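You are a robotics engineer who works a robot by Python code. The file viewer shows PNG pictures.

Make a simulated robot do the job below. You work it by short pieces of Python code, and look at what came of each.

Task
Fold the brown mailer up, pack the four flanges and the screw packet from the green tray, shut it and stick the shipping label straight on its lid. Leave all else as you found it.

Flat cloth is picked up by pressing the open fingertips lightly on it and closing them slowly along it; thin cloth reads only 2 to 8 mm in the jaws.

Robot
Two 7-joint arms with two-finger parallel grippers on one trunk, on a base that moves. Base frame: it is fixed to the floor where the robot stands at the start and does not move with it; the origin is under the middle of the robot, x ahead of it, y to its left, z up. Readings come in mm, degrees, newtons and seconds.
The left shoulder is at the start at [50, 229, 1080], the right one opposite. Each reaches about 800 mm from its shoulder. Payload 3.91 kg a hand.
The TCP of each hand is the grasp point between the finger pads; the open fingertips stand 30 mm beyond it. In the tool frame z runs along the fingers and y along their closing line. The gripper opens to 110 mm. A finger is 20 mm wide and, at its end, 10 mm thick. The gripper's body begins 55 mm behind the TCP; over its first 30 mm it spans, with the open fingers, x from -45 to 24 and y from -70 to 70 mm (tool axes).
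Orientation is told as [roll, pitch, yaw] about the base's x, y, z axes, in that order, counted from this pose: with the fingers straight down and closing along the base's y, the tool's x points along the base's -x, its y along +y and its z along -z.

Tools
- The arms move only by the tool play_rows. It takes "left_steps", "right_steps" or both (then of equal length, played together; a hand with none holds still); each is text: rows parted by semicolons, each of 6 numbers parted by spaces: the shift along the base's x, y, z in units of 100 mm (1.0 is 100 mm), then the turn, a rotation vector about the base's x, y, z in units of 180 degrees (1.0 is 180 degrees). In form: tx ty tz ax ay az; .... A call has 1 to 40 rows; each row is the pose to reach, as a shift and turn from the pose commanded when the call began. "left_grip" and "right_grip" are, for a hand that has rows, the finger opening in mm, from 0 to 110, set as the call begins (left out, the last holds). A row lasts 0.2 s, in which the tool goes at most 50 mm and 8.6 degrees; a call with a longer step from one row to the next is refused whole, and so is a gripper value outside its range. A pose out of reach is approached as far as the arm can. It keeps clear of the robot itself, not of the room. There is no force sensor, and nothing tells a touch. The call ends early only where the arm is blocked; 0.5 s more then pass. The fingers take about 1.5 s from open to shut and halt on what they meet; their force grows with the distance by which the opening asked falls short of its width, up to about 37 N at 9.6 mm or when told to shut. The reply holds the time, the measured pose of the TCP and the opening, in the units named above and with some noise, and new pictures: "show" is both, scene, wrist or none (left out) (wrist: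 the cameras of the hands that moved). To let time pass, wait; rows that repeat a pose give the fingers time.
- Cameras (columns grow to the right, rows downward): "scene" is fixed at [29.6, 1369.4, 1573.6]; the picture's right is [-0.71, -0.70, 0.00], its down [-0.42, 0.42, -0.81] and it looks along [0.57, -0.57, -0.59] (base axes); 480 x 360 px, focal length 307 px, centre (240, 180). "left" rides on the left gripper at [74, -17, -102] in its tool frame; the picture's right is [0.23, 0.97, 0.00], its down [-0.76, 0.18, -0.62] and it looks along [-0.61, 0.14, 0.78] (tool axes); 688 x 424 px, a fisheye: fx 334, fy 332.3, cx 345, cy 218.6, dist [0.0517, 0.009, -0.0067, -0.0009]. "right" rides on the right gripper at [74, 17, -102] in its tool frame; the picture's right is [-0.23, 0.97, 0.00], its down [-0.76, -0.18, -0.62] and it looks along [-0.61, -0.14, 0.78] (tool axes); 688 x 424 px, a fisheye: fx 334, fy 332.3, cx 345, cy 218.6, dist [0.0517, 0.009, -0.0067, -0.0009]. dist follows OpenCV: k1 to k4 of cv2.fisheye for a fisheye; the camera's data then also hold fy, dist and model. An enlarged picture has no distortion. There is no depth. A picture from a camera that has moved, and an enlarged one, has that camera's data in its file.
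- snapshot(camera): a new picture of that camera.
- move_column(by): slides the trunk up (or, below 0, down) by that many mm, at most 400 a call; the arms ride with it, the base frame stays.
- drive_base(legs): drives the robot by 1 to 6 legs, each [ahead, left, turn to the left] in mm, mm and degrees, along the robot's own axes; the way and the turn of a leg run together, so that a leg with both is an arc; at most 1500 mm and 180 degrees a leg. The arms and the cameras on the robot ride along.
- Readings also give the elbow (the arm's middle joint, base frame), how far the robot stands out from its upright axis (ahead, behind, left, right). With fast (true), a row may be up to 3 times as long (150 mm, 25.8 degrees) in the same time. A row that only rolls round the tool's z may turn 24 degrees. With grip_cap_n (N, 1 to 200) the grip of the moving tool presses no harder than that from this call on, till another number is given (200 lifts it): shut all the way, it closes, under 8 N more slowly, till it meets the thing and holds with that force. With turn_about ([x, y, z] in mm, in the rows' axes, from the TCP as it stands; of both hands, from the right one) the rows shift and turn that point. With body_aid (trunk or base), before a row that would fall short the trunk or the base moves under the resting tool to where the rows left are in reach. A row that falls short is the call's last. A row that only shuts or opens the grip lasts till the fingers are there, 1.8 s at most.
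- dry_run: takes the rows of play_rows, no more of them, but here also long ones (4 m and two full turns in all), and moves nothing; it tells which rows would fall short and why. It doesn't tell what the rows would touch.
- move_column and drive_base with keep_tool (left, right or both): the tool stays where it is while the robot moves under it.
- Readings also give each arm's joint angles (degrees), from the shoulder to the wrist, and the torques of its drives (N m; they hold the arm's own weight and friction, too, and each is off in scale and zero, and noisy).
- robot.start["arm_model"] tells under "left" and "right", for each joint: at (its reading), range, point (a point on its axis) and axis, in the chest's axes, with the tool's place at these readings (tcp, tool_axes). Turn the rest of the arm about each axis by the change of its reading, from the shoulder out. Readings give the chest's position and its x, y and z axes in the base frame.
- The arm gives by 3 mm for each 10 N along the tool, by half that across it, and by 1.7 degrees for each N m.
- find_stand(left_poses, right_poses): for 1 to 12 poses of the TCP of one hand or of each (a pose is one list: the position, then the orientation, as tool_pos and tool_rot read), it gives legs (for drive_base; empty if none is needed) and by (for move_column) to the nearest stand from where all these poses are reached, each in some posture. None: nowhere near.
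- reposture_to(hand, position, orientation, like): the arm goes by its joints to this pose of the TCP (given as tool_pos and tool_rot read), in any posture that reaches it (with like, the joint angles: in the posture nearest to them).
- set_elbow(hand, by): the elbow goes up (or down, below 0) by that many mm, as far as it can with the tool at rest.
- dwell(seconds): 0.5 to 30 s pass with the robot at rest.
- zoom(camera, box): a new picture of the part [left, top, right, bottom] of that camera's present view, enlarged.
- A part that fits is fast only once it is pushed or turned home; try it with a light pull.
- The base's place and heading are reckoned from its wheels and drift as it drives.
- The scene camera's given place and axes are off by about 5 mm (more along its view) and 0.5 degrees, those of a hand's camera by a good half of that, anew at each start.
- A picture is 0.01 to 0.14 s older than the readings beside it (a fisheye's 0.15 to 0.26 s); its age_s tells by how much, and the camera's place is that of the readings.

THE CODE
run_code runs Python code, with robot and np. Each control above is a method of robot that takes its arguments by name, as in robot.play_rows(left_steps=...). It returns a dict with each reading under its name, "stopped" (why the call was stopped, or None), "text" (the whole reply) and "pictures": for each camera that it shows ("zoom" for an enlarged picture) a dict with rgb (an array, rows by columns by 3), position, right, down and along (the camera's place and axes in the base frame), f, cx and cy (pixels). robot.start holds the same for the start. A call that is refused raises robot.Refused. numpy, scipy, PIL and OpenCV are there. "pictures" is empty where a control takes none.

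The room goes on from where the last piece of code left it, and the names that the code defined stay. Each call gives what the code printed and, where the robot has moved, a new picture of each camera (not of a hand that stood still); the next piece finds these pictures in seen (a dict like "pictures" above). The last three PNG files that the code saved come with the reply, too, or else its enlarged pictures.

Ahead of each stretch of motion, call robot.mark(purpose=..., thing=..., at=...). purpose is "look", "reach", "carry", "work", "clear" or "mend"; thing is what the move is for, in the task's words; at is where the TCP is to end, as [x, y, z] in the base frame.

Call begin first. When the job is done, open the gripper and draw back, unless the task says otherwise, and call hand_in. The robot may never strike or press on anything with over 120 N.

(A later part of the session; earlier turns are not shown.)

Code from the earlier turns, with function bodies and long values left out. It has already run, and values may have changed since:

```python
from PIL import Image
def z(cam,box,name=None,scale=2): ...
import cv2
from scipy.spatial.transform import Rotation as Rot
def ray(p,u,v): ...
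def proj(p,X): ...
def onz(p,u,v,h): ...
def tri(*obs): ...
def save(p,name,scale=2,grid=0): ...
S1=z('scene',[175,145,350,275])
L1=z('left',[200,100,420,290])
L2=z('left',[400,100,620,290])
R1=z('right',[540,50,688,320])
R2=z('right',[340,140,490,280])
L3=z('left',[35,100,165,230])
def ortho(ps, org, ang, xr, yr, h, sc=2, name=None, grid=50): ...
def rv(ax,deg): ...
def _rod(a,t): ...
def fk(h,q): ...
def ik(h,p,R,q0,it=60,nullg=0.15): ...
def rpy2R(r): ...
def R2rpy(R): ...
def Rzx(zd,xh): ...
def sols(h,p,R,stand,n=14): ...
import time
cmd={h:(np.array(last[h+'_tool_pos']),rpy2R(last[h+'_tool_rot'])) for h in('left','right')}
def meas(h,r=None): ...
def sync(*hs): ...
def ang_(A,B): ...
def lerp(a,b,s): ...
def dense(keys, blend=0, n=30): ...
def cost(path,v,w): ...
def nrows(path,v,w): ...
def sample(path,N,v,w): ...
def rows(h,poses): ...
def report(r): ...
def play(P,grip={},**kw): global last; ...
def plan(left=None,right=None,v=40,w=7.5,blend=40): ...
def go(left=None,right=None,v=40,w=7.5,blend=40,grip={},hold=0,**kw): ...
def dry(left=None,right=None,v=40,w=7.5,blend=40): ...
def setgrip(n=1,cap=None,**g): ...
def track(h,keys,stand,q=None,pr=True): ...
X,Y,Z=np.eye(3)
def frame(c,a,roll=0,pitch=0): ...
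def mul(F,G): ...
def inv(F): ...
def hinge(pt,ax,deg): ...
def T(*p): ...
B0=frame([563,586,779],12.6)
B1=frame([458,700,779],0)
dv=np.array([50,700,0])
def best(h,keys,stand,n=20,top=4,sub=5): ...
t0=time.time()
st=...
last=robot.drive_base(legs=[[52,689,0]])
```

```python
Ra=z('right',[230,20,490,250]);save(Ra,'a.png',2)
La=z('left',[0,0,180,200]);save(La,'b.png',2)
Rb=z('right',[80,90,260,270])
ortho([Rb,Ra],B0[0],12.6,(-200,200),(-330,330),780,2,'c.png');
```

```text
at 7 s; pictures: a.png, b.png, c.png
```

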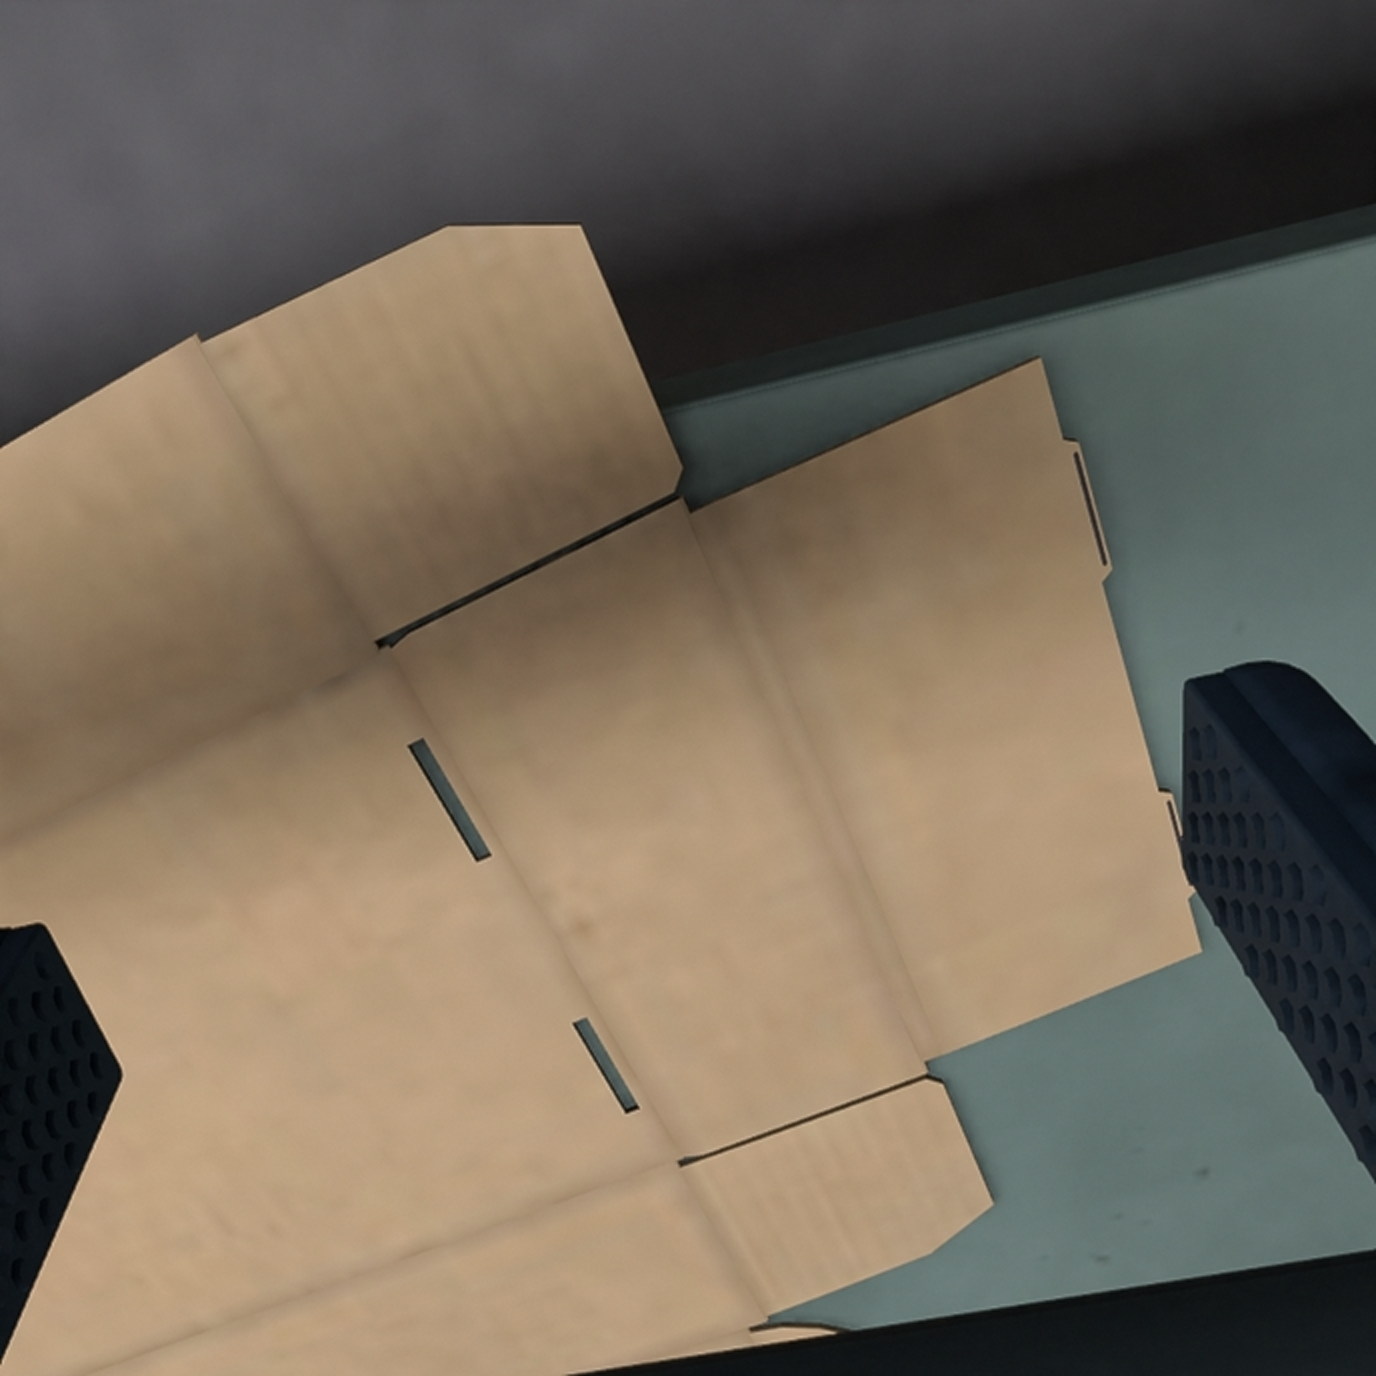

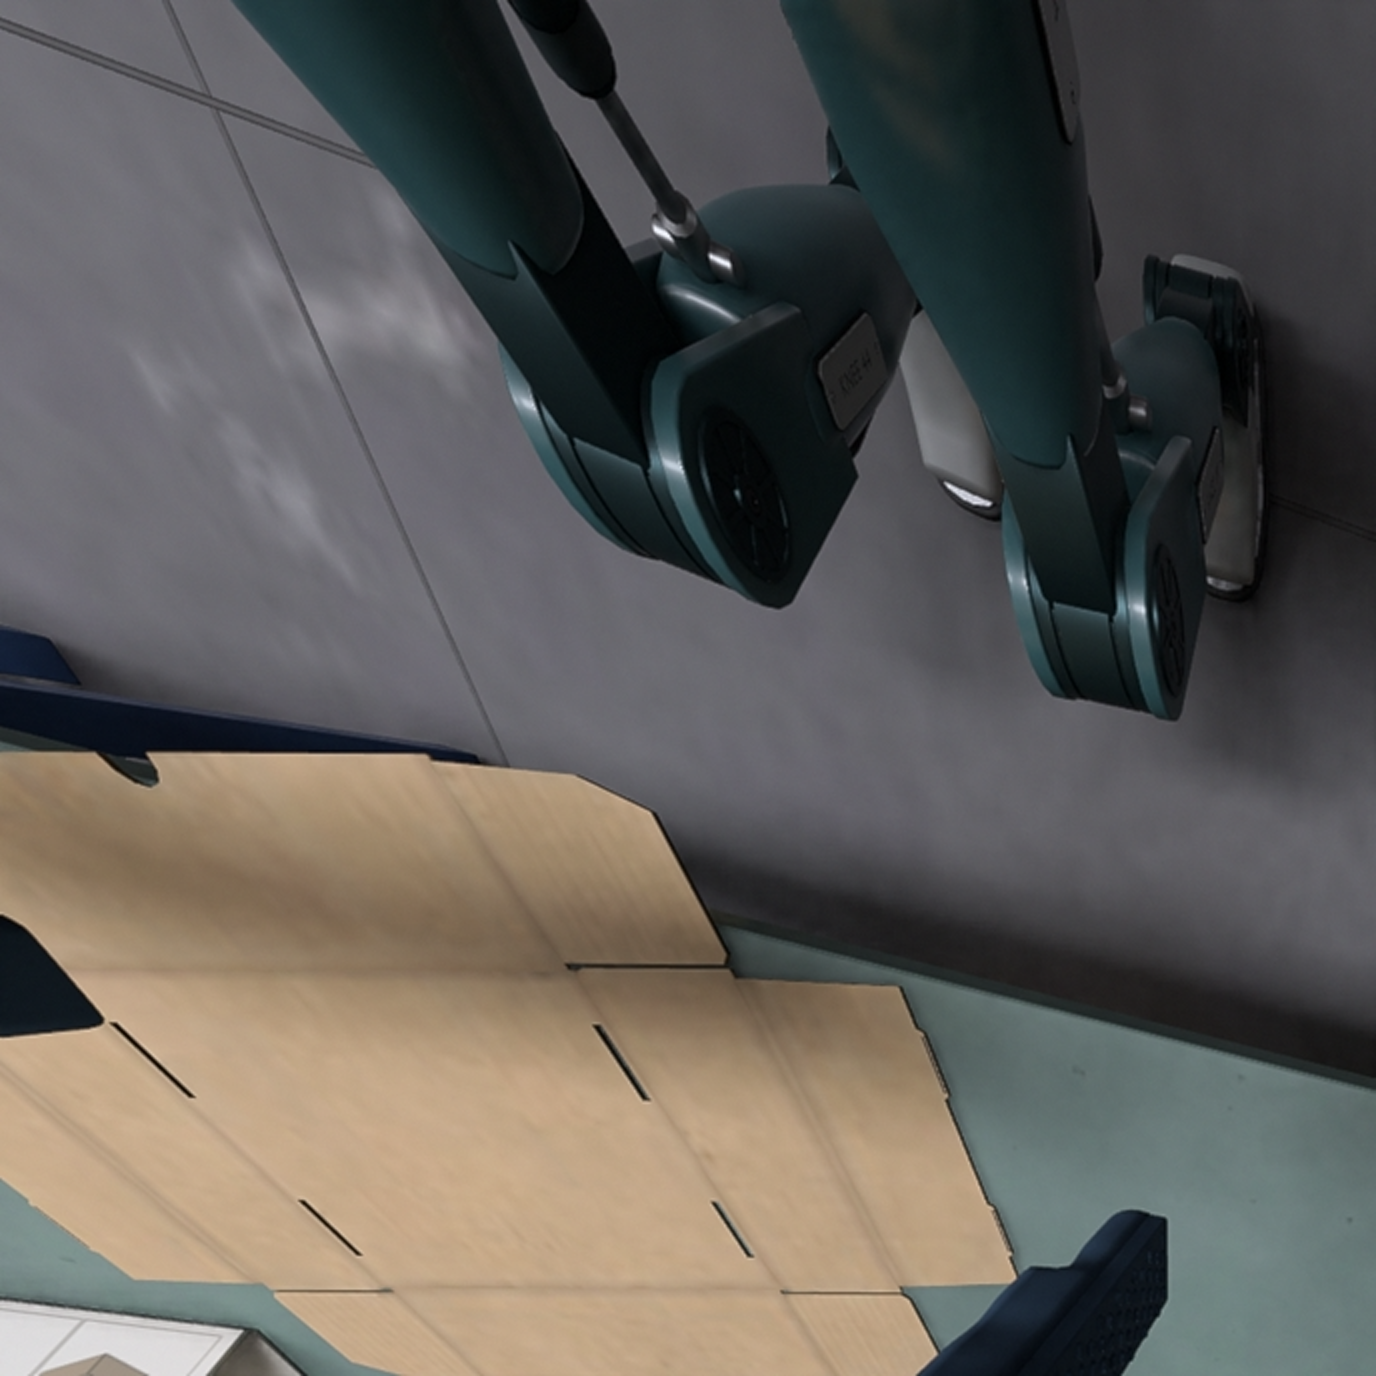

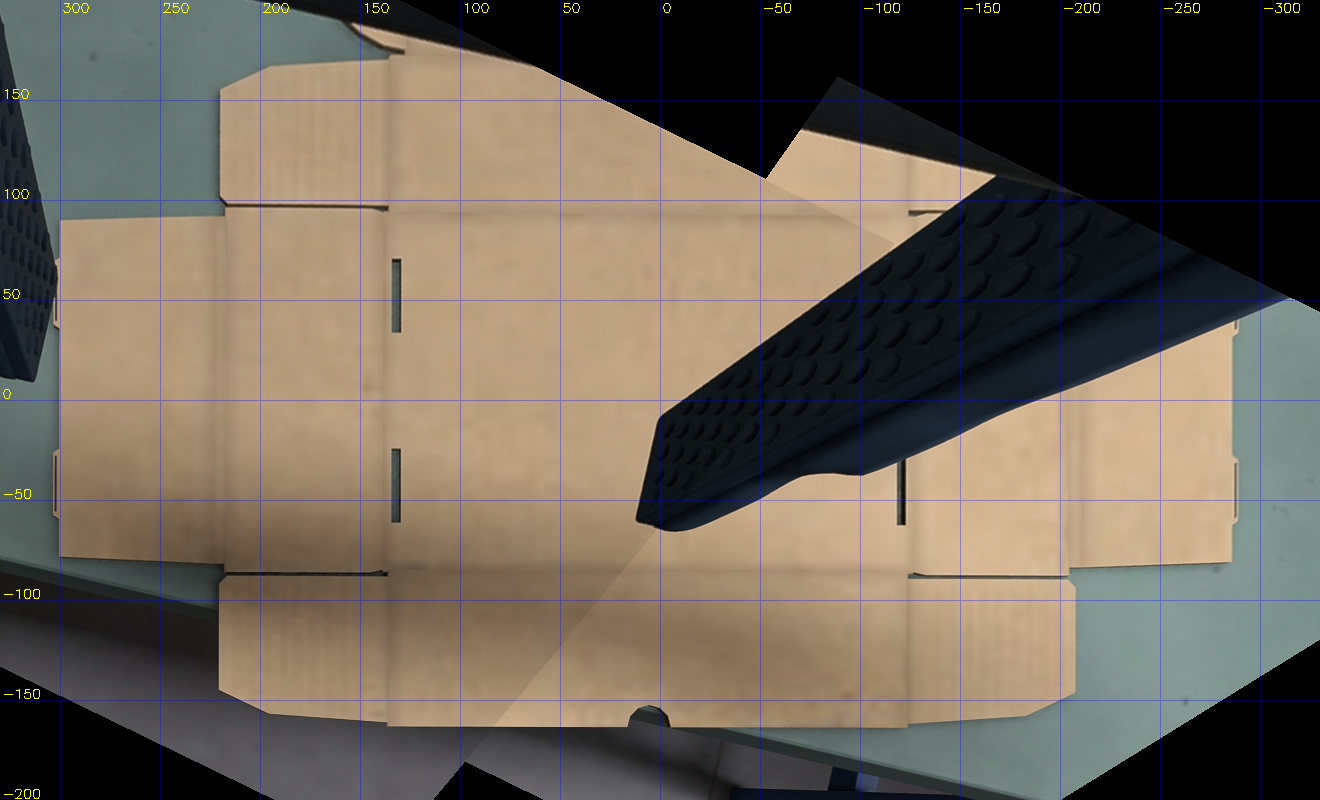

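```python
from scipy.optimize import least_squares
OBS=[] # (picture, camera, epoch, scale, {name:(u,v)})
OBS.append((S1,'scene',0,3,dict(FRt=(1342,346),FRc=(1347,381),FwR=(1320,446),RinF=(1269,233),FLt=(994,899),FLc=(1046,871),FwL=(1119,786),LinF=(752,961),LinB=(400,790),BLt=(382,619),BLc=(391,576),LwA=(247,513),LwB=(138,463),RF0=(1122,380),RF1=(1055,358),RB0=(950,319),RB1=(888,298),LF0=(901,683),LF1=(826,653),LB0=(711,602),LB1=(641,574))))
OBS.append((L1,'left',0,2,dict(FRt=(425,339),FRc=(531,289),FwR=(805,264),RinF=(139,596),RF0=(831,663),RF1=(833,781),RB0=(837,951),RB1=(838,1044))))
OBS.append((L2,'left',0,2,dict(FLt=(891,455),FLc=(824,412),FwL=(613,389),LinF=(1044,657),LinB=(806,1037),LF0=(484,701))))
OBS.append((R1,'right',0,2,dict(FRt=(316,511),FRc=(402,446),FwR=(623,344),RF0=(583,616),RF1=(566,698),RB0=(543,811),RB1=(531,875),LB1=(1347,644),LwA=(1315,919),LwB=(1240,1017))))
OBS.append((Ra,'right',1,2,dict(FLt=(581,226),FLc=(448,227),FwL=(196,335),LinF=(1041,358),LinB=(1201,951),BLt=(993,1203),BLc=(931,1254),LF0=(416,742),LF1=(484,858),LB0=(580,1021),LB1=(632,1111))))
OBS.append((La,'left',1,2,dict(FLt=(652,811),FLc=(575,774),FwL=(427,755),LinF=(901,987),LinB=(1019,1284),LF0=(597,1025),LF1=(646,1100),LB0=(715,1202),LB1=(750,1256),RF0=(114,1023),RF1=(192,1097),RB0=(302,1201),RB1=(359,1254))))
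OBS.append((R2,'right',0,2,dict(labA=(400,350),labB=(1044,378),labC=(833,1070),labD=(300,1050))))
OBS.append((L3,'left',0,2,dict(labA=(368,390),labB=(885,599),labC=(874,1052),labD=(439,905))))
def corr(p,e):
    A=np.c_[p['right'],p['down'],p['along']];q=dict(p)
    q['position']=p['position']+A@e[:3];A2=A@Rot.from_rotvec(np.radians(e[3:6])).as_matrix()
    q['right'],q['down'],q['along']=A2.T;return q
# check the fingertip corners
for p,h,r,pts in((L1,'left',robot.start,{(10,-55):(193,268),(-10,-55):(195,500)}),(L2,'left',robot.start,{(10,55):(328,625),(-10,55):(248,775)}),(Ra,'right',last,{(10,-55):(43,925),(-10,-55):(122,1075),(10,55):(1186,682),(-10,55):(1184,866)})):
    t,R=meas(h,r)
    print(h,'cam in tool',R.T@(p['position']-t))
    for k,uv in pts.items():
        o,d=ray(p,uv[0]/2,uv[1]/2);o=R.T@(o-t);d=R.T@d;print('  ',k,o+d*(k[1]-o[1])/d[1],o+d*(30-o[2])/d[2])
names=sorted({n for o in OBS for n in o[4]})
P0={}
for n in names:
    P0[n]=tri(*[(o[0],o[4][n][0]/o[3],o[4][n][1]/o[3]) for o in OBS if n in o[4]])[0]
ci={'scene':0,'left':1,'right':2}
def drift(P,d): return rv(Z,d[2])@(P-[55,700,0])+[55+d[0],700+d[1],0]
def res(x):
    E=x[:18].reshape(3,6);d=x[18:21];h=x[21];Pn=dict(zip(names,x[22:].reshape(-1,3)));r=[]
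    for p,c,ep,sc,ob in OBS:
        q=corr(p,E[ci[c]])
        for n,uv in ob.items():
            P=drift(Pn[n],d) if ep else Pn[n]
            o,dd=ray(q,uv[0]/sc,uv[1]/sc);v=P-o;r+=list((v-dd*(v@dd))/(0.8 if c=='scene' else 0.5))
    r+=[(Pn[n][2]-h)/0.2 for n in names if not n.startswith('lab')]
    r+=list(E[0]/[4,4,6,.4,.4,.4])+list(E[1]/[2,2,2.5,.25,.25,.25])+list(E[2]/[2,2,2.5,.25,.25,.25])+list(d/[8,8,.6])
    return np.array(r)
x0=np.r_[np.zeros(21),780,np.concatenate([P0[n] for n in names])]
s=least_squares(res,x0);x=s.x
print('rms',np.sqrt(np.mean(s.fun**2)));print(x[:18].reshape(3,6),x[18:22]);print('sd',np.sqrt(np.diag(np.linalg.inv(s.jac.T@s.jac)))[:22])
Pn={n:drift(P,x[18:21]) for n,P in zip(names,x[22:].reshape(-1,3))}
for n in names:print(n,Pn[n])
```

```text
left cam in tool [  73.75  -16.47 -103.33]
   (10, -55) [  9.04 -55.    31.4 ] [  9.71 -54.6   30.  ]
   (-10, -55) [-10.42 -55.    31.81] [ -9.29 -54.48  30.  ]
left cam in tool [  73.75  -16.47 -103.33]
   (10, 55) [13.18 55.   23.09] [ 9.87 58.91 30.  ]
   (-10, 55) [-4.93 55.   22.84] [-9.4  59.06 30.  ]
right cam in tool [  71.63   18.18 -103.3 ]
   (10, -55) [  8.21 -55.    31.81] [  9.06 -54.02  30.  ]
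   (-10, -55) [-11.12 -55.    31.67] [-10.09 -54.09  30.  ]
   (10, 55) [13.69 55.   19.14] [ 8.55 58.27 30.  ]
   (-10, 55) [-3.95 55.   19.31] [-10.53  58.21  30.  ]
rms 0.5147624100056412
[[ 2.    1.49 -0.43  0.12 -0.13 -0.09]
 [ 0.45 -0.16  1.25  0.11 -0.17  0.  ]
 [-0.46  0.88 -1.05 -0.11 -0.41 -0.13]] [  0.94   2.5    0.15 779.44]
sd [3.15 2.77 4.48 0.12 0.13 0.11 1.45 1.43 1.71 0.1  0.09 0.11 1.66 1.51 1.77 0.14 0.1  0.11 1.62 2.74 0.07 2.26]
BLc [685.43 809.18 779.43]
BLt [667.52 830.89 779.42]
FLc [367.35 739.52 779.47]
FLt [373.7  766.59 779.44]
FRc [450.73 366.2  779.41]
FRt [467.63 344.27 779.48]
FwL [374.53 679.49 779.36]
FwR [432.   423.06 779.47]
LB0 [568.74 718.47 779.41]
LB1 [604.47 726.15 779.47]
LF0 [475.36 697.92 779.46]
LF1 [511.26 705.73 779.43]
LinB [585.22 895.46 779.49]
LinF [421.18 859.17 779.38]
LwA [765.75 827.78 779.34]
LwB [831.98 842.45 779.45]
RB0 [624.6  469.64 779.44]
RB1 [659.83 477.29 779.45]
RF0 [531.09 448.95 779.48]
RF1 [566.81 456.73 779.46]
RinF [550.35 281.42 779.45]
labA [452.7   84.73 853.26]
labB [473.21 158.79 853.3 ]
labC [584.51 127.8  852.94]
labD [564.1   53.47 852.97]
at 7 s; pictures: none, as the robot has not moved
```

```python
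r=robot.snapshot(camera='right');print(r.keys());print(r['text'])
for i in range(4):
    r=robot.snapshot(camera='right');p=r['pictures']['right'];print(p['position'],p['along']*100,r.get('right_tool_pos'))
print(last['right_tool_pos'],seen['right']['position'] if 'right' in seen else None,Ra['position'],Rb['position'])
for h in('left','right'):
    t,R=meas(h,robot.start);p=robot.start['pictures'][h];print(h,R.T@(p['position']-t),(R.T@np.c_[p['right'],p['down'],p['along']]).T*100)
```

```text
dict_keys(['stopped', 'text', 'taken', 'pictures'])
taken
[ 330.   783.8 1147. ] [ 60.6  -14.14 -78.28] None
[ 330.   783.8 1147. ] [ 60.6  -14.14 -78.28] None
[ 330.   783.8 1147. ] [ 60.6  -14.14 -78.28] None
[ 330.   783.8 1147. ] [ 60.6  -14.14 -78.28] None
[401.6, 765.5, 1043.7] [ 330.   783.8 1147. ] [ 330.   783.8 1147. ] [ 330.   783.8 1147. ]
left [  73.75  -16.47 -103.33] [[ 22.68  97.39  -0.13]
 [-76.16  17.65 -62.36]
 [-60.7   14.24  78.19]]
right [  73.1   16.6 -102.8] [[-22.53  97.43  -0.05]
 [-76.24 -17.67 -62.25]
 [-60.66 -13.99  78.26]]
at 7 s; pictures: none, as the robot has not moved
```

```python
MT={'left':(np.array([73.8,-16.9,-102.4]),np.array([[.226,.974,0],[-.762,.177,-.623],[-.607,.141,.782]])),'right':(np.array([73.8,16.9,-102.4]),np.array([[-.226,.974,0],[-.762,-.177,-.623],[-.607,-.141,.782]]))}
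def intool(p,h):
    q=dict(p);q['position']=MT[h][0];q['right'],q['down'],q['along']=MT[h][1];return q
FO=[(L1,'left',{(1,-1):(193,268),(-1,-1):(195,500)}),(L2,'left',{(1,1):(328,625),(-1,1):(248,775)}),(Ra,'right',{(1,-1):(43,925),(-1,-1):(122,1075),(1,1):(1186,682),(-1,1):(1184,866)})]
def res2(x):
    r=list(res(x[:-3]));E=x[:18].reshape(3,6);fx,fy,fz=x[-3:]
    for p,h,pts in FO:
        q=corr(intool(p,h),E[ci[h]])
        for k,uv in pts.items():
            o,dd=ray(q,uv[0]/2,uv[1]/2);v=np.array([k[0]*fx,k[1]*fy,fz])-o;r+=list((v-dd*(v@dd))/0.4)
    return np.r_[r,(fx-10)/1,(fy-55.5)/1,(fz-29.5)/1]
s=least_squares(res2,np.r_[x,10,55.5,29.5]);x2=s.x
print('rms',np.sqrt(np.mean(s.fun**2)));print(x2[:18].reshape(3,6),x2[18:22],x2[-3:]);print('sd',np.sqrt(np.diag(np.linalg.inv(s.jac.T@s.jac)))[:22])
EC={c:x2[:18].reshape(3,6)[i] for c,i in ci.items()};DR=x2[18:21].copy()
Pn={n:drift(P,DR) for n,P in zip(names,x2[22:-3].reshape(-1,3))}
def cal(p,c):
    q=corr(p,EC[c])
    if c=='scene':
        q['position']=drift(q['position'],DR)
        for k in('right','down','along'):q[k]=rv(Z,DR[2])@q[k]
    return q
def zc(cam,box,name=None,scale=2): return cal(z(cam,box,name,scale),cam)
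c=np.mean([Pn[k] for k in('LB0','LB1','LF0','LF1','RB0','RB1','RF0','RF1')],0);e=Pn['FLt']-Pn['FRt'];a=np.degrees(np.arctan2(-e[0],e[1]))
print(c,a);B0=frame([c[0],c[1],c[2]-1],a)
for n in names:print(n,B0[1].T@(Pn[n]-B0[0]))
for u,v in((690,407),(1376,237)):print(onz(cal(Ra,'right'),u/2,v/2,c[2]-2))
for u,v in((740,930),(1376,1088)):print(onz(cal(La,'left'),u/2,v/2,c[2]-2))
```

```text
rms 0.5207439213772923
[[ 4.28 -0.03  5.73  0.13 -0.13 -0.12]
 [-1.08  0.61  2.09  0.09 -0.13 -0.02]
 [ 0.79  1.42  0.31 -0.17 -0.36 -0.15]] [  1.7    6.41   0.15 781.49] [ 9.46 55.73 29.4 ]
sd [2.5  2.51 2.72 0.11 0.12 0.09 0.26 0.61 1.4  0.09 0.06 0.06 0.28 0.65 1.42 0.12 0.07 0.07 0.95 1.41 0.07 1.74]
[568.27 589.85 781.5 ] 12.567538243630779
BLc [162.   189.77   0.99]
BLt [149.29 214.69   0.97]
FLc [-161.72  190.73    1.03]
FLt [-149.73  215.62    1.  ]
FRc [-161.4  -189.85    0.96]
FRt [-149.73 -214.76    1.03]
FwL [-167.69  130.94    0.91]
FwR [-167.31 -130.63    1.01]
LB0 [ 29.14 126.9    0.97]
LB1 [ 65.5  126.58   1.01]
LF0 [-65.89 127.07   1.02]
LF1 [-29.39 126.94   0.99]
LinB [ 83.32 295.05   1.07]
LinF [-83.72 295.19   0.95]
LwA [244.07 190.51   0.9 ]
LwB [311.55 190.5    1.01]
RB0 [  29.73 -126.83    0.98]
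RB1 [  65.58 -126.98    1.  ]
RF0 [ -65.51 -126.77    1.02]
RF1 [ -29.16 -126.91    1.  ]
RinF [ -82.97 -293.59    1.01]
labA [-220.3  -463.21   74.54]
labB [-184.42 -395.87   74.51]
labC [ -83.13 -449.85   74.2 ]
labD [-118.97 -517.49   74.25]
[415.57 783.23 779.5 ]
[416.53 930.08 779.5 ]
[414.11 787.67 779.5 ]
[ 413.44 1106.29  779.5 ]
at 7 s; pictures: none, as the robot has not moved
```

```python
def chest(): return np.array(last['chest position'],float)
def handpts(w=110,h='right'):
    P=[]
    for sx in(-10,10):
        for sy in(-1,1):
            P+=[[sx,sy*w/2,30],[sx,sy*(w/2+10),30],[sx,sy*(w/2+15),-5],[sx,sy*(w/2+15),-55]]
    for sy in(-1,1):
        P+=[[24,sy*57,-55],[-24,sy*57,-55],[24,sy*57,-105],[-24,sy*57,-105],[-45,sy*30,-68],[-45,sy*30,-110]]
    cy=17 if h=='right' else -17
    P+=[[76+a,cy+b,-106+c] for a in(-16,16) for b in(-16,16) for c in(-16,16)]
    for t in np.linspace(0,2*np.pi,8,endpoint=False):
        P+=[[42*np.cos(t),42*np.sin(t),-125],[50*np.cos(t),50*np.sin(t),-190],[35*np.cos(t),35*np.sin(t),-225]]
    return np.array(P,float)
def jpath(h,q1,w=110):
    q0=np.array(last[h+'_joint angles']);H=handpts(w,h)
    for s in np.linspace(0,1,9):
        p,R,Ps,As=fk(h,q0+(q1-q0)*s);W=p+chest()+H@R.T;ov=W[W[:,0]>362]
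        print(round(s,2),'tcp',(p+chest()).round(0),'dir',R[:,2].round(2),'lowest over table',ov[:,2].min().round(0) if len(ov) else None,'wrist',(Ps[5]+chest()).round(0),'elbow',(Ps[3]+chest()).round(0))
psi=np.radians(37);d=np.array([np.cos(psi),np.sin(psi),0])
GF=(np.array([-167.5,100,0.]),Rzx(d,-np.cross(Z,d)))
pre=mul(B0,mul(GF,T(0,0,-55)));pre=(pre[0]+[0,0,25],pre[1])
print(pre[0],R2rpy(pre[1]))
for q,mg,el in sols('right',pre[0],pre[1],chest(),30):print(q.round(0),round(mg),el.round(0))
q1=ik('right',pre[0]-chest(),pre[1],[0,58,-63,122,-116,-26,54],nullg=0)[0];print(q1);jpath('right',q1)
```

```text
[347.36 609.14 805.5 ] [-90.     0.   139.57]
[   7.   63.  -72.  129.   75.   30. -136.] 15 [131. 205. 926.]
[  -7.   60.  -56.  129. -113.  -23.   50.] 15 [ 97. 213. 911.]
[-39.   9.  -3. 129. -84.  42.  -1.] 15 [-73. 426. 830.]
[-33.  36. -20. 129. -49.  15. -25.] 15 [-19. 295. 858.]
[-27.  47. -30. 129.   8.  10. -78.] 15 [ 22. 254. 877.]
[-35.  33. -17. 129. 121. -18. 163.] 9 [-31. 312. 852.]
[ 163.  124.  137.  129.   53.   16. -120.] 7 [ 65. 226. 897.]
[ 169.  122.  130.  129. -118.  -20.   53.] 1 [ 83. 218. 905.]
[  -3.64   61.13  -59.18  128.94 -110.76  -24.39   47.83]
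0.0 tcp [ 401.  768. 1044.] dir [-0. -0. -1.] lowest over table 1013.0 wrist [ 401.  768. 1234.] elbow [ 408.  479. 1149.]
0.12 tcp [416. 785. 993.] dir [-0.13  0.32 -0.94] lowest over table 946.0 wrist [ 440.  724. 1171.] elbow [ 414.  439. 1079.]
0.25 tcp [428. 793. 949.] dir [-0.17  0.59 -0.79] lowest over table 902.0 wrist [ 460.  681. 1099.] elbow [ 399.  400. 1011.]
0.38 tcp [436. 789. 911.] dir [-0.12  0.79 -0.6 ] lowest over table 878.0 wrist [ 459.  638. 1024.] elbow [365. 362. 952.]
0.5 tcp [439. 770. 875.] dir [ 0.01  0.91 -0.42] lowest over table 841.0 wrist [437. 598. 954.] elbow [317. 326. 907.]
0.62 tcp [433. 739. 843.] dir [ 0.18  0.95 -0.27] lowest over table 793.0 wrist [398. 559. 893.] elbow [260. 292. 881.]
0.75 tcp [415. 698. 818.] dir [ 0.36  0.92 -0.15] lowest over table 756.0 wrist [346. 524. 847.] elbow [201. 262. 875.]
0.88 tcp [385. 654. 804.] dir [ 0.52  0.85 -0.07] lowest over table 735.0 wrist [286. 492. 817.] elbow [147. 234. 887.]
1.0 tcp [347. 609. 806.] dir [ 0.65  0.76 -0.  ] lowest over table 741.0 wrist [224. 465. 805.] elbow [105. 211. 915.]
at 7 s; pictures: none, as the robot has not moved
```

```python
hi=(np.array([340,602,890.]),pre[1]@rv(X,0))
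d=pre[1][:,2]*np.cos(.4)-Z*np.sin(.4);hi=(hi[0],Rzx(d,pre[1][:,0]))
S=sols('right',hi[0],hi[1],chest(),30)
for q,mg,el in S:print(q.round(0),round(mg),el.round(0))
q1=ik('right',hi[0]-chest(),hi[1],[10,58,-73,130,-90,-26,34],nullg=0)[0];print(q1);jpath('right',q1)
B1=frame([462,690,B0[0][2]],0)
ks=[hi,pre,mul(B0,GF),mul(B0,mul(hinge([-89.5,0,0],Y,35),GF)),mul(lerp(B0,B1,.3),mul(hinge([-89.5,0,0],Y,60),GF)),mul(B1,mul(hinge([-89.5,0,0],Y,80),GF)),mul(B1,mul(hinge([-89.5,0,0],Y,120),GF))]
track('right',ks,chest(),q1);
```

```text
[ 36.99  80.3  -80.42 144.   -11.95 -31.99 -22.91]
0.0 tcp [ 401.  768. 1044.] dir [-0. -0. -1.] lowest over table 1013.0 wrist [ 401.  768. 1234.] elbow [ 408.  479. 1149.]
0.12 tcp [ 385.  769. 1010.] dir [-0.25  0.28 -0.92] lowest over table 965.0 wrist [ 433.  716. 1186.] elbow [ 411.  427. 1105.]
0.25 tcp [370. 769. 995.] dir [-0.42  0.55 -0.72] lowest over table 983.0 wrist [ 449.  664. 1133.] elbow [ 399.  376. 1062.]
0.38 tcp [366. 762. 991.] dir [-0.43  0.78 -0.46] lowest over table 978.0 wrist [ 448.  614. 1078.] elbow [ 374.  328. 1025.]
0.5 tcp [377. 745. 987.] dir [-0.29  0.93 -0.21] lowest over table 954.0 wrist [ 432.  567. 1027.] elbow [336. 284. 998.]
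0.62 tcp [399. 714. 971.] dir [-0.02  1.   -0.07] lowest over table 922.0 wrist [402. 525. 983.] elbow [291. 245. 983.]
0.75 tcp [419. 668. 937.] dir [ 0.3   0.95 -0.07] lowest over table 877.0 wrist [361. 487. 951.] elbow [242. 213. 982.]
0.88 tcp [422. 606. 887.] dir [ 0.57  0.79 -0.23] lowest over table 817.0 wrist [314. 456. 931.] elbow [194. 188. 996.]
1.0 tcp [398. 532. 832.] dir [ 0.7   0.53 -0.49] lowest over table 760.0 wrist [266. 432. 925.] elbow [ 151.  172. 1024.]
   right [   5.   63.  -70.  129. -106.  -29.   44.] margin 0 err 130.8 elbow [127. 206. 924.] wrist [224. 465. 805.]
   right [ 12.  52. -72. 120. -99. -25.  39.] margin 16 err 0.0 elbow [153. 243. 878.] wrist [260. 506. 780.]
   right [ 46.  57. -86. 137.   4. -33. -14.] margin 7 err 0.0 elbow [238. 224. 953.] wrist [300. 515. 912.]
   right [ 57.  43. -80. 135.  44. -55. -16.] margin 6 err 0.0 elbow [307. 277. 950.] wrist [337. 574. 979.]
   right [ 59.  20. -78. 126.  51. -71.   6.] margin 10 err 0.0 elbow [362. 387. 928.] wrist [ 333.  676. 1007.]
   right [ 60.  17. -71.  94.  99. -73. -12.] margin 21 err 0.0 elbow [370. 403. 934.] wrist [487. 676. 979.]
at 7 s; pictures: none, as the robot has not moved
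```

```python
def jpath(h,q1,w=110,dz=0,xe=362):
    q0=np.array(last[h+'_joint angles']);H=handpts(w,h);c=chest()+[0,0,dz]
    for s in np.linspace(0,1,9):
        p,R,Ps,As=fk(h,q0+(q1-q0)*s);W=p+c+H@R.T;ov=W[W[:,0]>xe]
        print(round(s,2),'tcp',(p+c).round(0),'dir',R[:,2].round(2),'low',ov[:,2].min().round(0) if len(ov) else None,'wrist',(Ps[5]+c).round(0),'elbow',(Ps[3]+c).round(0))
cc=chest()+[0,0,60]
hi=(np.array([345,606,850.]),pre[1])
for q,mg,el in sols('right',hi[0],hi[1],cc,30):print(q.round(0),round(mg),el.round(0))
q1=ik('right',hi[0]-cc,hi[1],[5,60,-70,125,-110,-26,45],nullg=0)[0];print(q1);jpath('right',q1,dz=60)
pre=mul(B0,mul(GF,T(0,0,-45)))
ks[:2]=[hi,pre]
track('right',ks,cc,q1);
```

```text
[  35.   63. -104.  126.   81.   44. -137.] 18 [ 191.  207. 1007.]
[  10.   63.  -77.  126. -108.  -33.   47.] 18 [137. 206. 985.]
[-34.  36. -20. 126. 138. -17. 147.] 18 [-21. 297. 918.]
[ -18.   54.  -43.  126.   45.   18. -112.] 18 [ 59. 230. 953.]
[-39.  12.  -4. 126. -78.  40.  -7.] 18 [-72. 412. 892.]
[-34.  37. -20. 126. -40.  17. -35.] 18 [-19. 295. 918.]
[-30.  44. -27. 126.  -9.  13. -63.] 18 [  7. 267. 930.]
[   4.39   62.31  -69.93  126.02 -110.51  -30.19   48.55]
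0.0 tcp [ 401.  768. 1104.] dir [-0. -0. -1.] low 1073.0 wrist [ 401.  768. 1294.] elbow [ 408.  479. 1209.]
0.12 tcp [ 420.  784. 1051.] dir [-0.12  0.31 -0.94] low 1004.0 wrist [ 442.  726. 1230.] elbow [ 414.  439. 1144.]
0.25 tcp [ 434.  793. 1004.] dir [-0.15  0.58 -0.8 ] low 956.0 wrist [ 463.  683. 1157.] elbow [ 401.  399. 1080.]
0.38 tcp [443. 788. 962.] dir [-0.1   0.77 -0.63] low 928.0 wrist [ 462.  641. 1080.] elbow [ 370.  360. 1025.]
0.5 tcp [445. 770. 923.] dir [ 0.02  0.89 -0.45] low 889.0 wrist [ 441.  601. 1008.] elbow [326. 324. 982.]
0.62 tcp [437. 740. 889.] dir [ 0.18  0.94 -0.29] low 840.0 wrist [402. 562. 945.] elbow [274. 290. 955.]
0.75 tcp [416. 700. 863.] dir [ 0.36  0.92 -0.17] low 802.0 wrist [349. 525. 896.] elbow [219. 259. 947.]
0.88 tcp [385. 654. 849.] dir [ 0.52  0.85 -0.08] low 781.0 wrist [287. 492. 864.] elbow [167. 232. 956.]
1.0 tcp [345. 606. 850.] dir [ 0.65  0.76 -0.  ] low 785.0 wrist [222. 461. 850.] elbow [124. 208. 980.]
   right [  14.   54.  -83.  111. -116.  -38.   55.] margin 20 err 0.0 elbow [155. 234. 948.] wrist [231. 472. 780.]
   right [  19.   48.  -85.  108. -108.  -35.   50.] margin 34 err 0.0 elbow [180. 258. 930.] wrist [260. 506. 780.]
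   right [ 42.  55. -92. 128. -12. -27.  -4.] margin 16 err 0.0 elbow [236. 233. 994.] wrist [300. 515. 912.]
   right [ 53.  43. -88. 129.  34. -46. -15.] margin 14 err 0.0 elbow [297. 277. 996.] wrist [337. 574. 979.]
   right [ 49.  21. -80. 122.  43. -67.   0.] margin 15 err 0.0 elbow [331. 381. 948.] wrist [ 333.  676. 1007.]
   right [ 53.  16. -71.  90.  94. -71. -18.] margin 25 err 0.0 elbow [351. 408. 962.] wrist [487. 676. 979.]
at 7 s; pictures: none, as the robot has not moved
```

```python
g=mul(B0,GF)
robot.mark(purpose='reach',thing='front wall of the brown mailer',at=g[0].round().tolist())
last=robot.move_column(by=60);sync()
hi=(np.array([345,606,878.]),pre[1])
q1=ik('right',hi[0]-chest(),hi[1],[8,65,-70,130,-110,-26,45],nullg=0)[0];print(q1)
last=robot.reposture_to(hand='right',position=hi[0].tolist(),orientation=R2rpy(hi[1]).tolist(),like=q1.tolist())
cmd['right']=hi;report(last);print(last['chest position'])
dry(right=ks[1:],blend=0);
```

```text
[   4.65   65.15  -68.29  131.71 -103.61  -28.56   42.98]
t 11.8 stopped None
  left [ 397.6 1125.  1140.2] err [ 0.9 -1.6  0.6] 0.1deg w 109.9 q [  6 117   9 106 121 -96  19]
  right [344.4 606.1 878.2] err [-0.6  0.1  0.2] 0.2deg w 110.1 q [   5   65  -69  132 -103  -29   42]
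[55.2, 702.4, 1141.2]
22 rows: every row is in reach
at 12 s; pictures: scene, right, left
```

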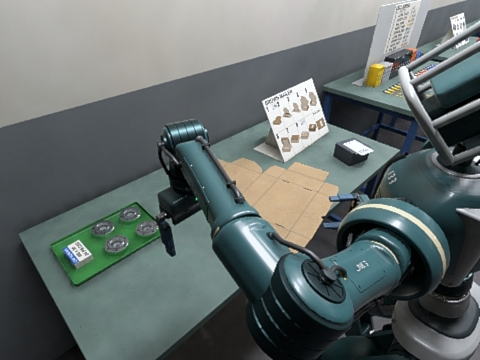

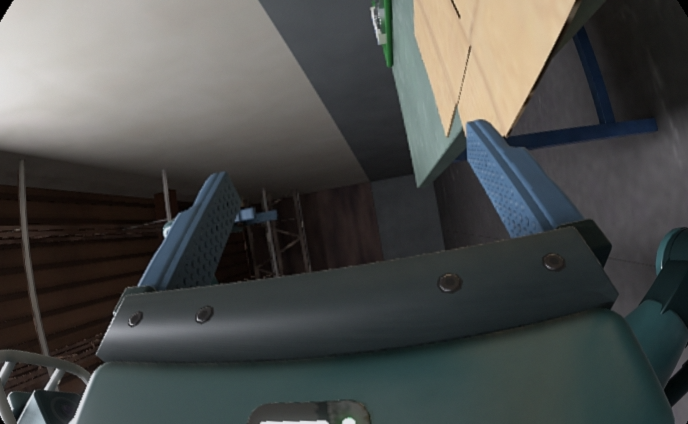

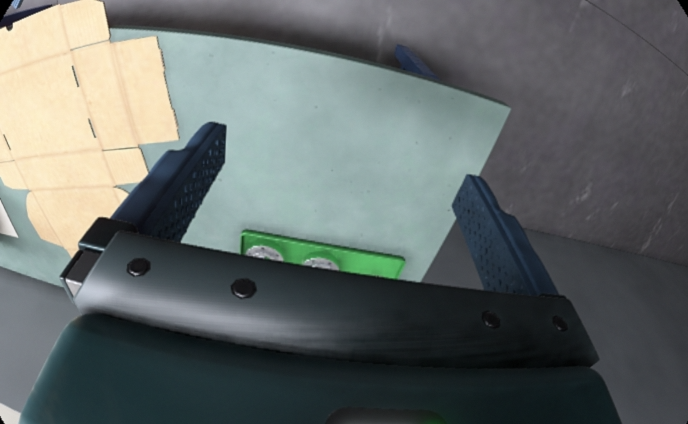

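```python
pre=mul(B0,mul(GF,T(0,0,-55)))
go(right=[pre],grip={'right':44},v=30)
Rc=zc('right',[250,20,470,260],'a.png',2)
def overlay(p,segs,name,scale=2,col=(255,0,0)):
    im=cv2.resize(p['rgb'],None,fx=scale,fy=scale,interpolation=cv2.INTER_CUBIC).copy()
    for sg in segs:
        sg=np.array(sg,float)
        P=np.vstack([np.linspace(a,b,12) for a,b in zip(sg,sg[1:])])
        ok=((P-p['position'])@p['along']>5)|(p.get('model')=='fisheye')
        uv=proj(p,P)*scale
        for i in range(len(P)-1):
            if ok[i] and ok[i+1] and np.abs(uv[i:i+2]).max()<2e4: cv2.line(im,tuple((uv[i]*8).astype(int)),tuple((uv[i+1]*8).astype(int)),col,1,cv2.LINE_AA,3)
    Image.fromarray(im).save(name)
def W(F,pts): return F[0]+np.array(pts,float)@F[1].T
overlay(Rc,[W(B0,[[-167.5,-131,1],[-167.5,131,1],[-165,131,1],[-161.7,190.5,1],[-149.7,215.3,1],[-92,215,1]])],'b.png')
```

```text
t 13.3 stopped None
  left [ 397.6 1124.9 1140.3] err [ 0.9 -1.7  0.7] 0.1deg w 109.9 q [  6 117   9 106 121 -96  19]
  right [346.7 607.2 782.2] err [-0.7 -1.9  1.7] 0.1deg w 44.1 q [   8   55  -78  111 -120  -37   58]
at 13 s; pictures: scene, right, a.png, b.png
```

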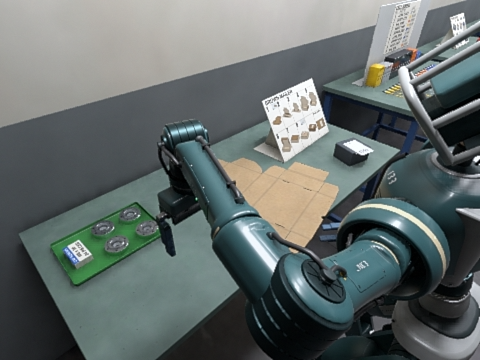

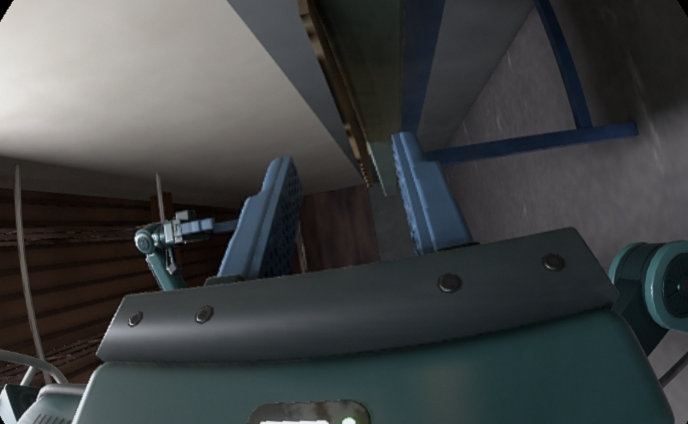

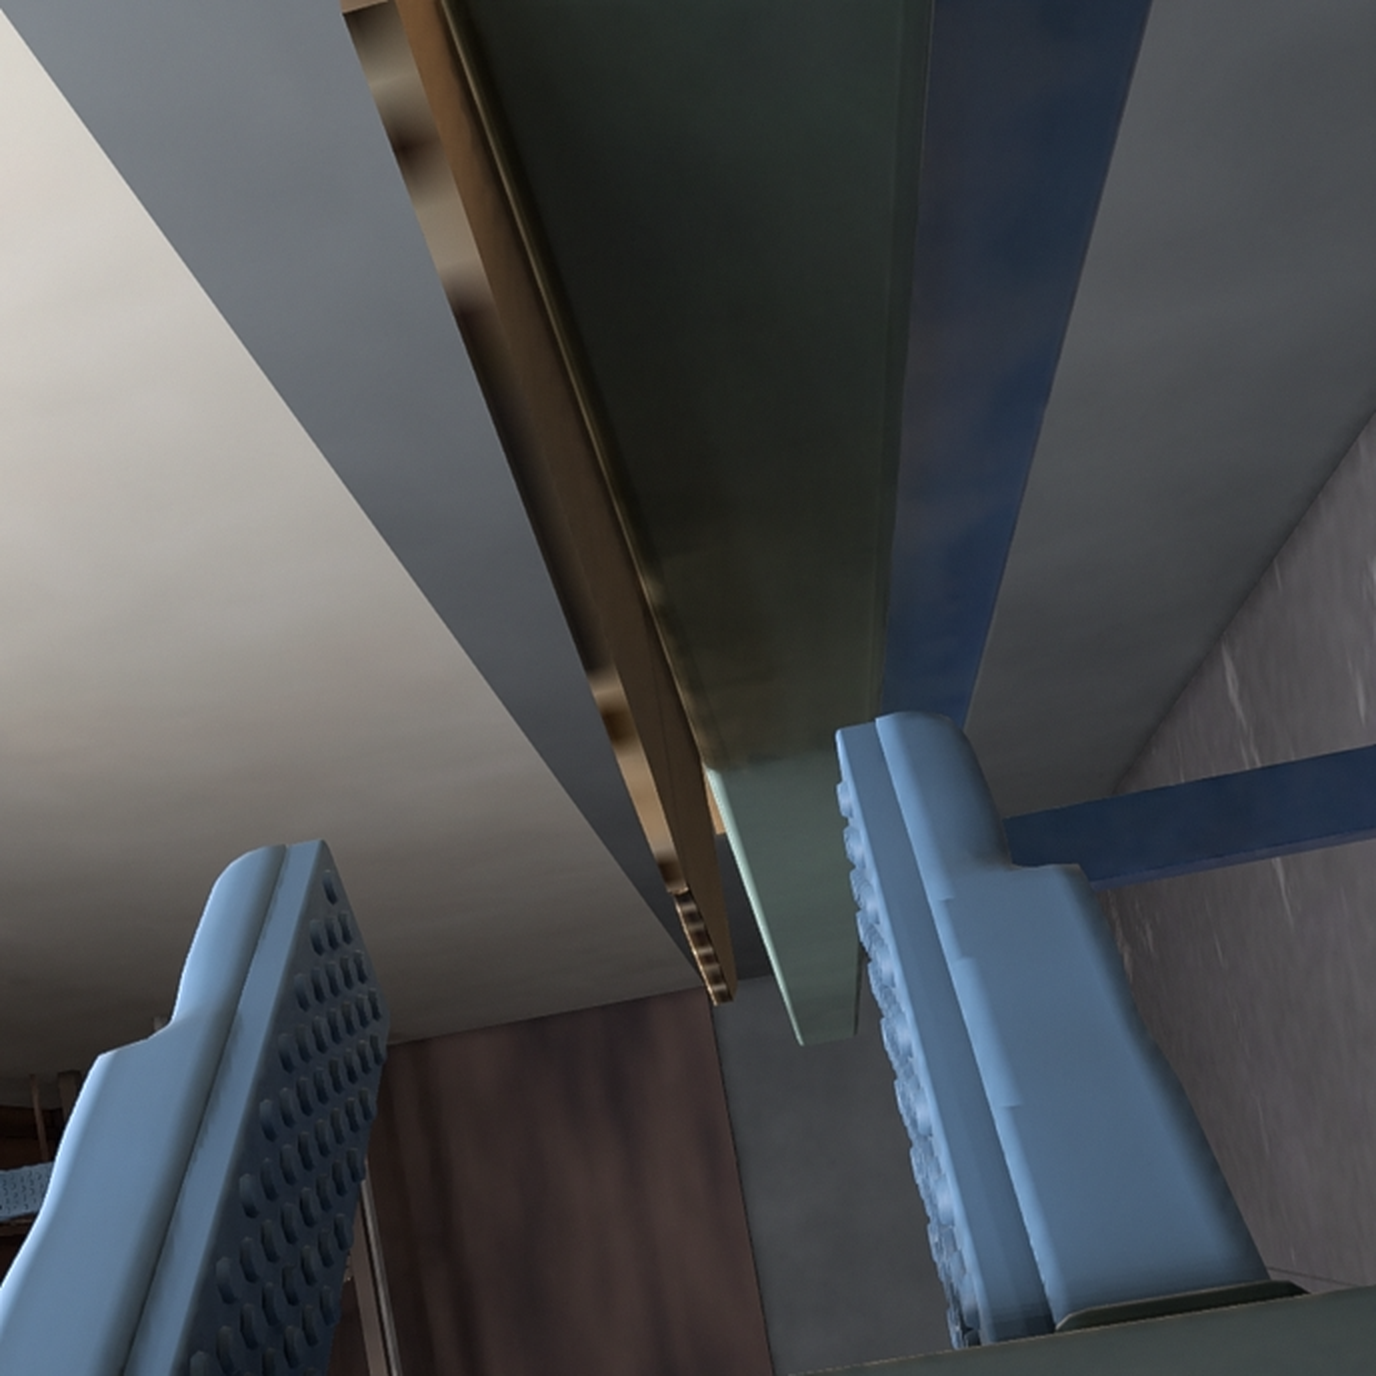

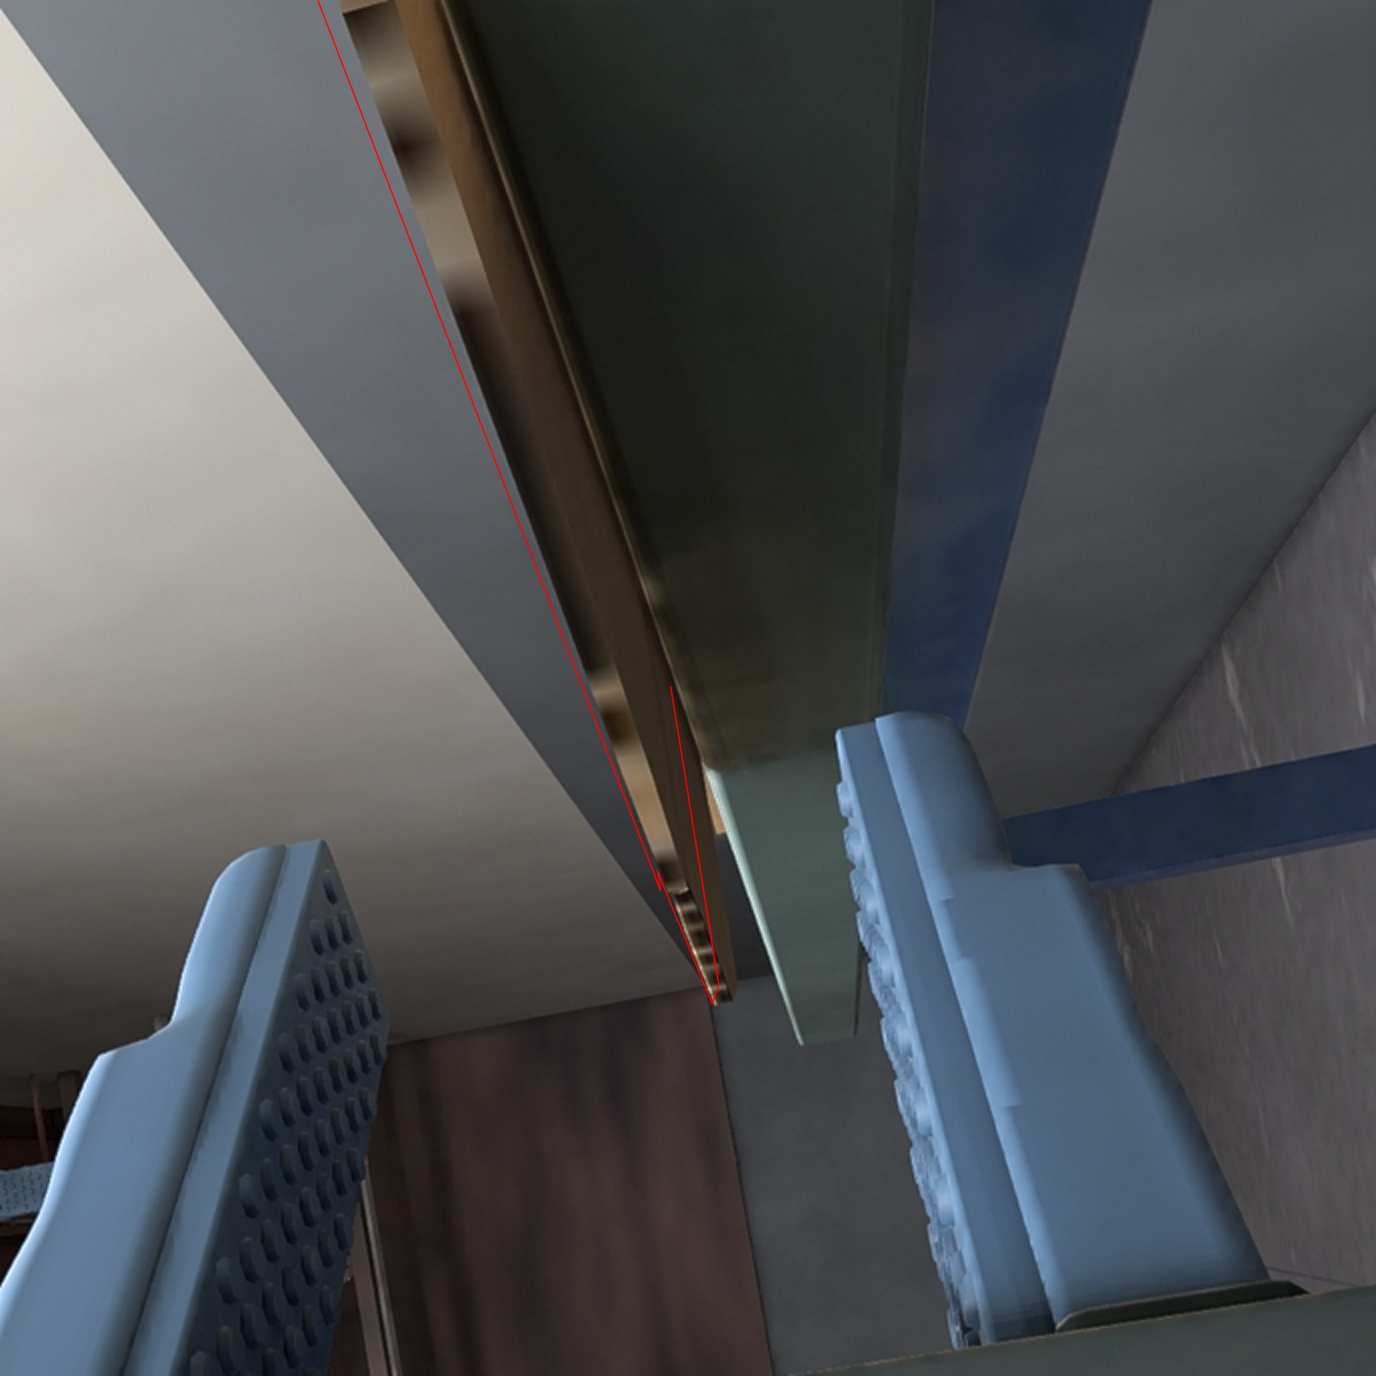

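```python
B0=(np.array([B0[0][0],B0[0][1],779.2]),B0[1]);B1=frame([463,690,779.2],0)
go(right=[mul(B0,GF)],v=20,grip={'right':24})
setgrip(right=0,cap=30)
Rc=zc('right',[250,20,470,260],'a.png',1)
```

```text
t 14.7 stopped None
  left [ 397.6 1124.9 1140.3] err [ 0.9 -1.7  0.7] 0.1deg w 109.9 q [  6 117  10 106 121 -97  19]
  right [384.  650.5 778.4] err [ 1.  -0.5 -0.8] 0.1deg w 24.2 q [  10   46  -74  107 -117  -30   55]
t 15.8 stopped None
  left [ 397.4 1124.8 1140.2] err [ 0.7 -1.8  0.6] 0.1deg w 109.9 q [  6 117  10 106 121 -97  19]
  right [383.2 650.5 780.4] err [ 0.2 -0.5  1.2] 0.2deg w 2.6 q [  10   46  -74  108 -117  -30   54]
at 16 s; pictures: scene, right, a.png
```

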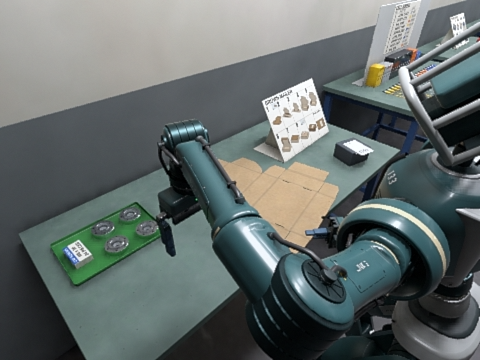

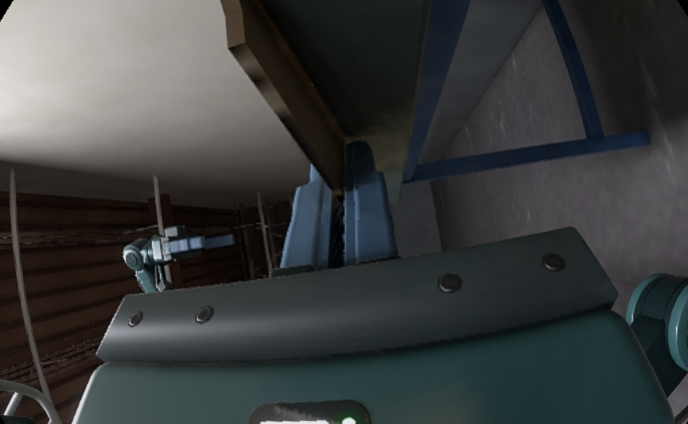

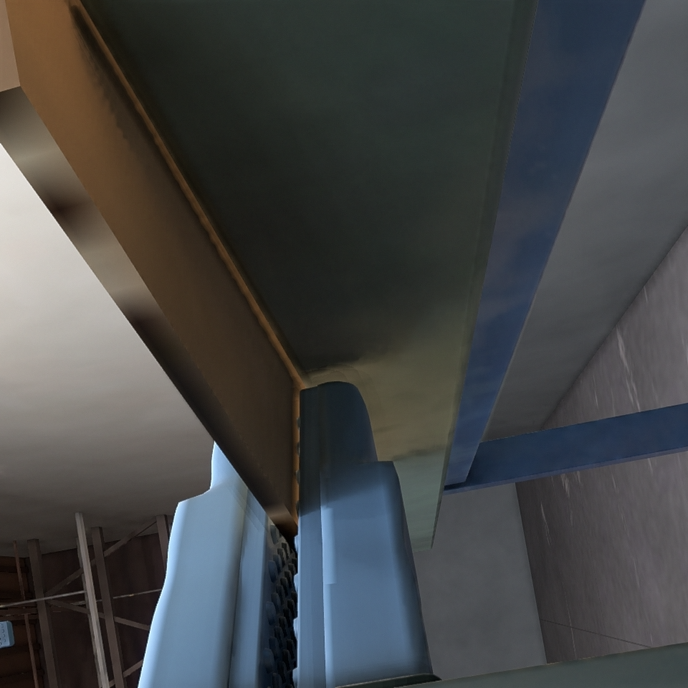

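```python
HF=[-89.5,0,1]
def sm(s): s=np.clip(s,0,1);return s*s*(3-2*s)
def rolled(B,a): return mul(B,hinge([0,-290,-1.5],X,a))
path=[]
for s in np.linspace(0,1,60):
    th=np.interp(s,[0,.75,1],[0,80,68]);B=lerp(B0,B1,sm((s-.3)/.65))
    B=(B[0]+Z*2*sm(s/.1),B[1]);B=rolled(B,4.5*sm((s-.72)/.28))
    path.append(mul(B,mul(hinge(HF,Y,th),GF)))
robot.mark(purpose='work',thing='front wall of the brown mailer',at=path[-1][0].round().tolist())
dry(right=path,v=22,w=6)
go(right=path,v=22,w=6)
print(last['right_joint torques'])
Sa=zc('scene',[190,140,350,280],'a.png',3)
La=zc('left',[0,0,200,260],'b.png',2)
```

```text
18 rows: every row is in reach
t 19.9 stopped None
  left [ 397.7 1124.9 1140.2] err [ 1.  -1.7  0.6] 0.1deg w 109.9 q [  6 117   9 106 121 -97  19]
  right [343.  783.2 885. ] err [-0.4  0.2  0.5] 0.5deg w 2.7 q [ 59  24 -93 132  27 -64  16]
[8.34, -0.65, 5.86, 2.6, -0.14, 0.74, 0.2]
at 20 s; pictures: scene, right, a.png, b.png
```

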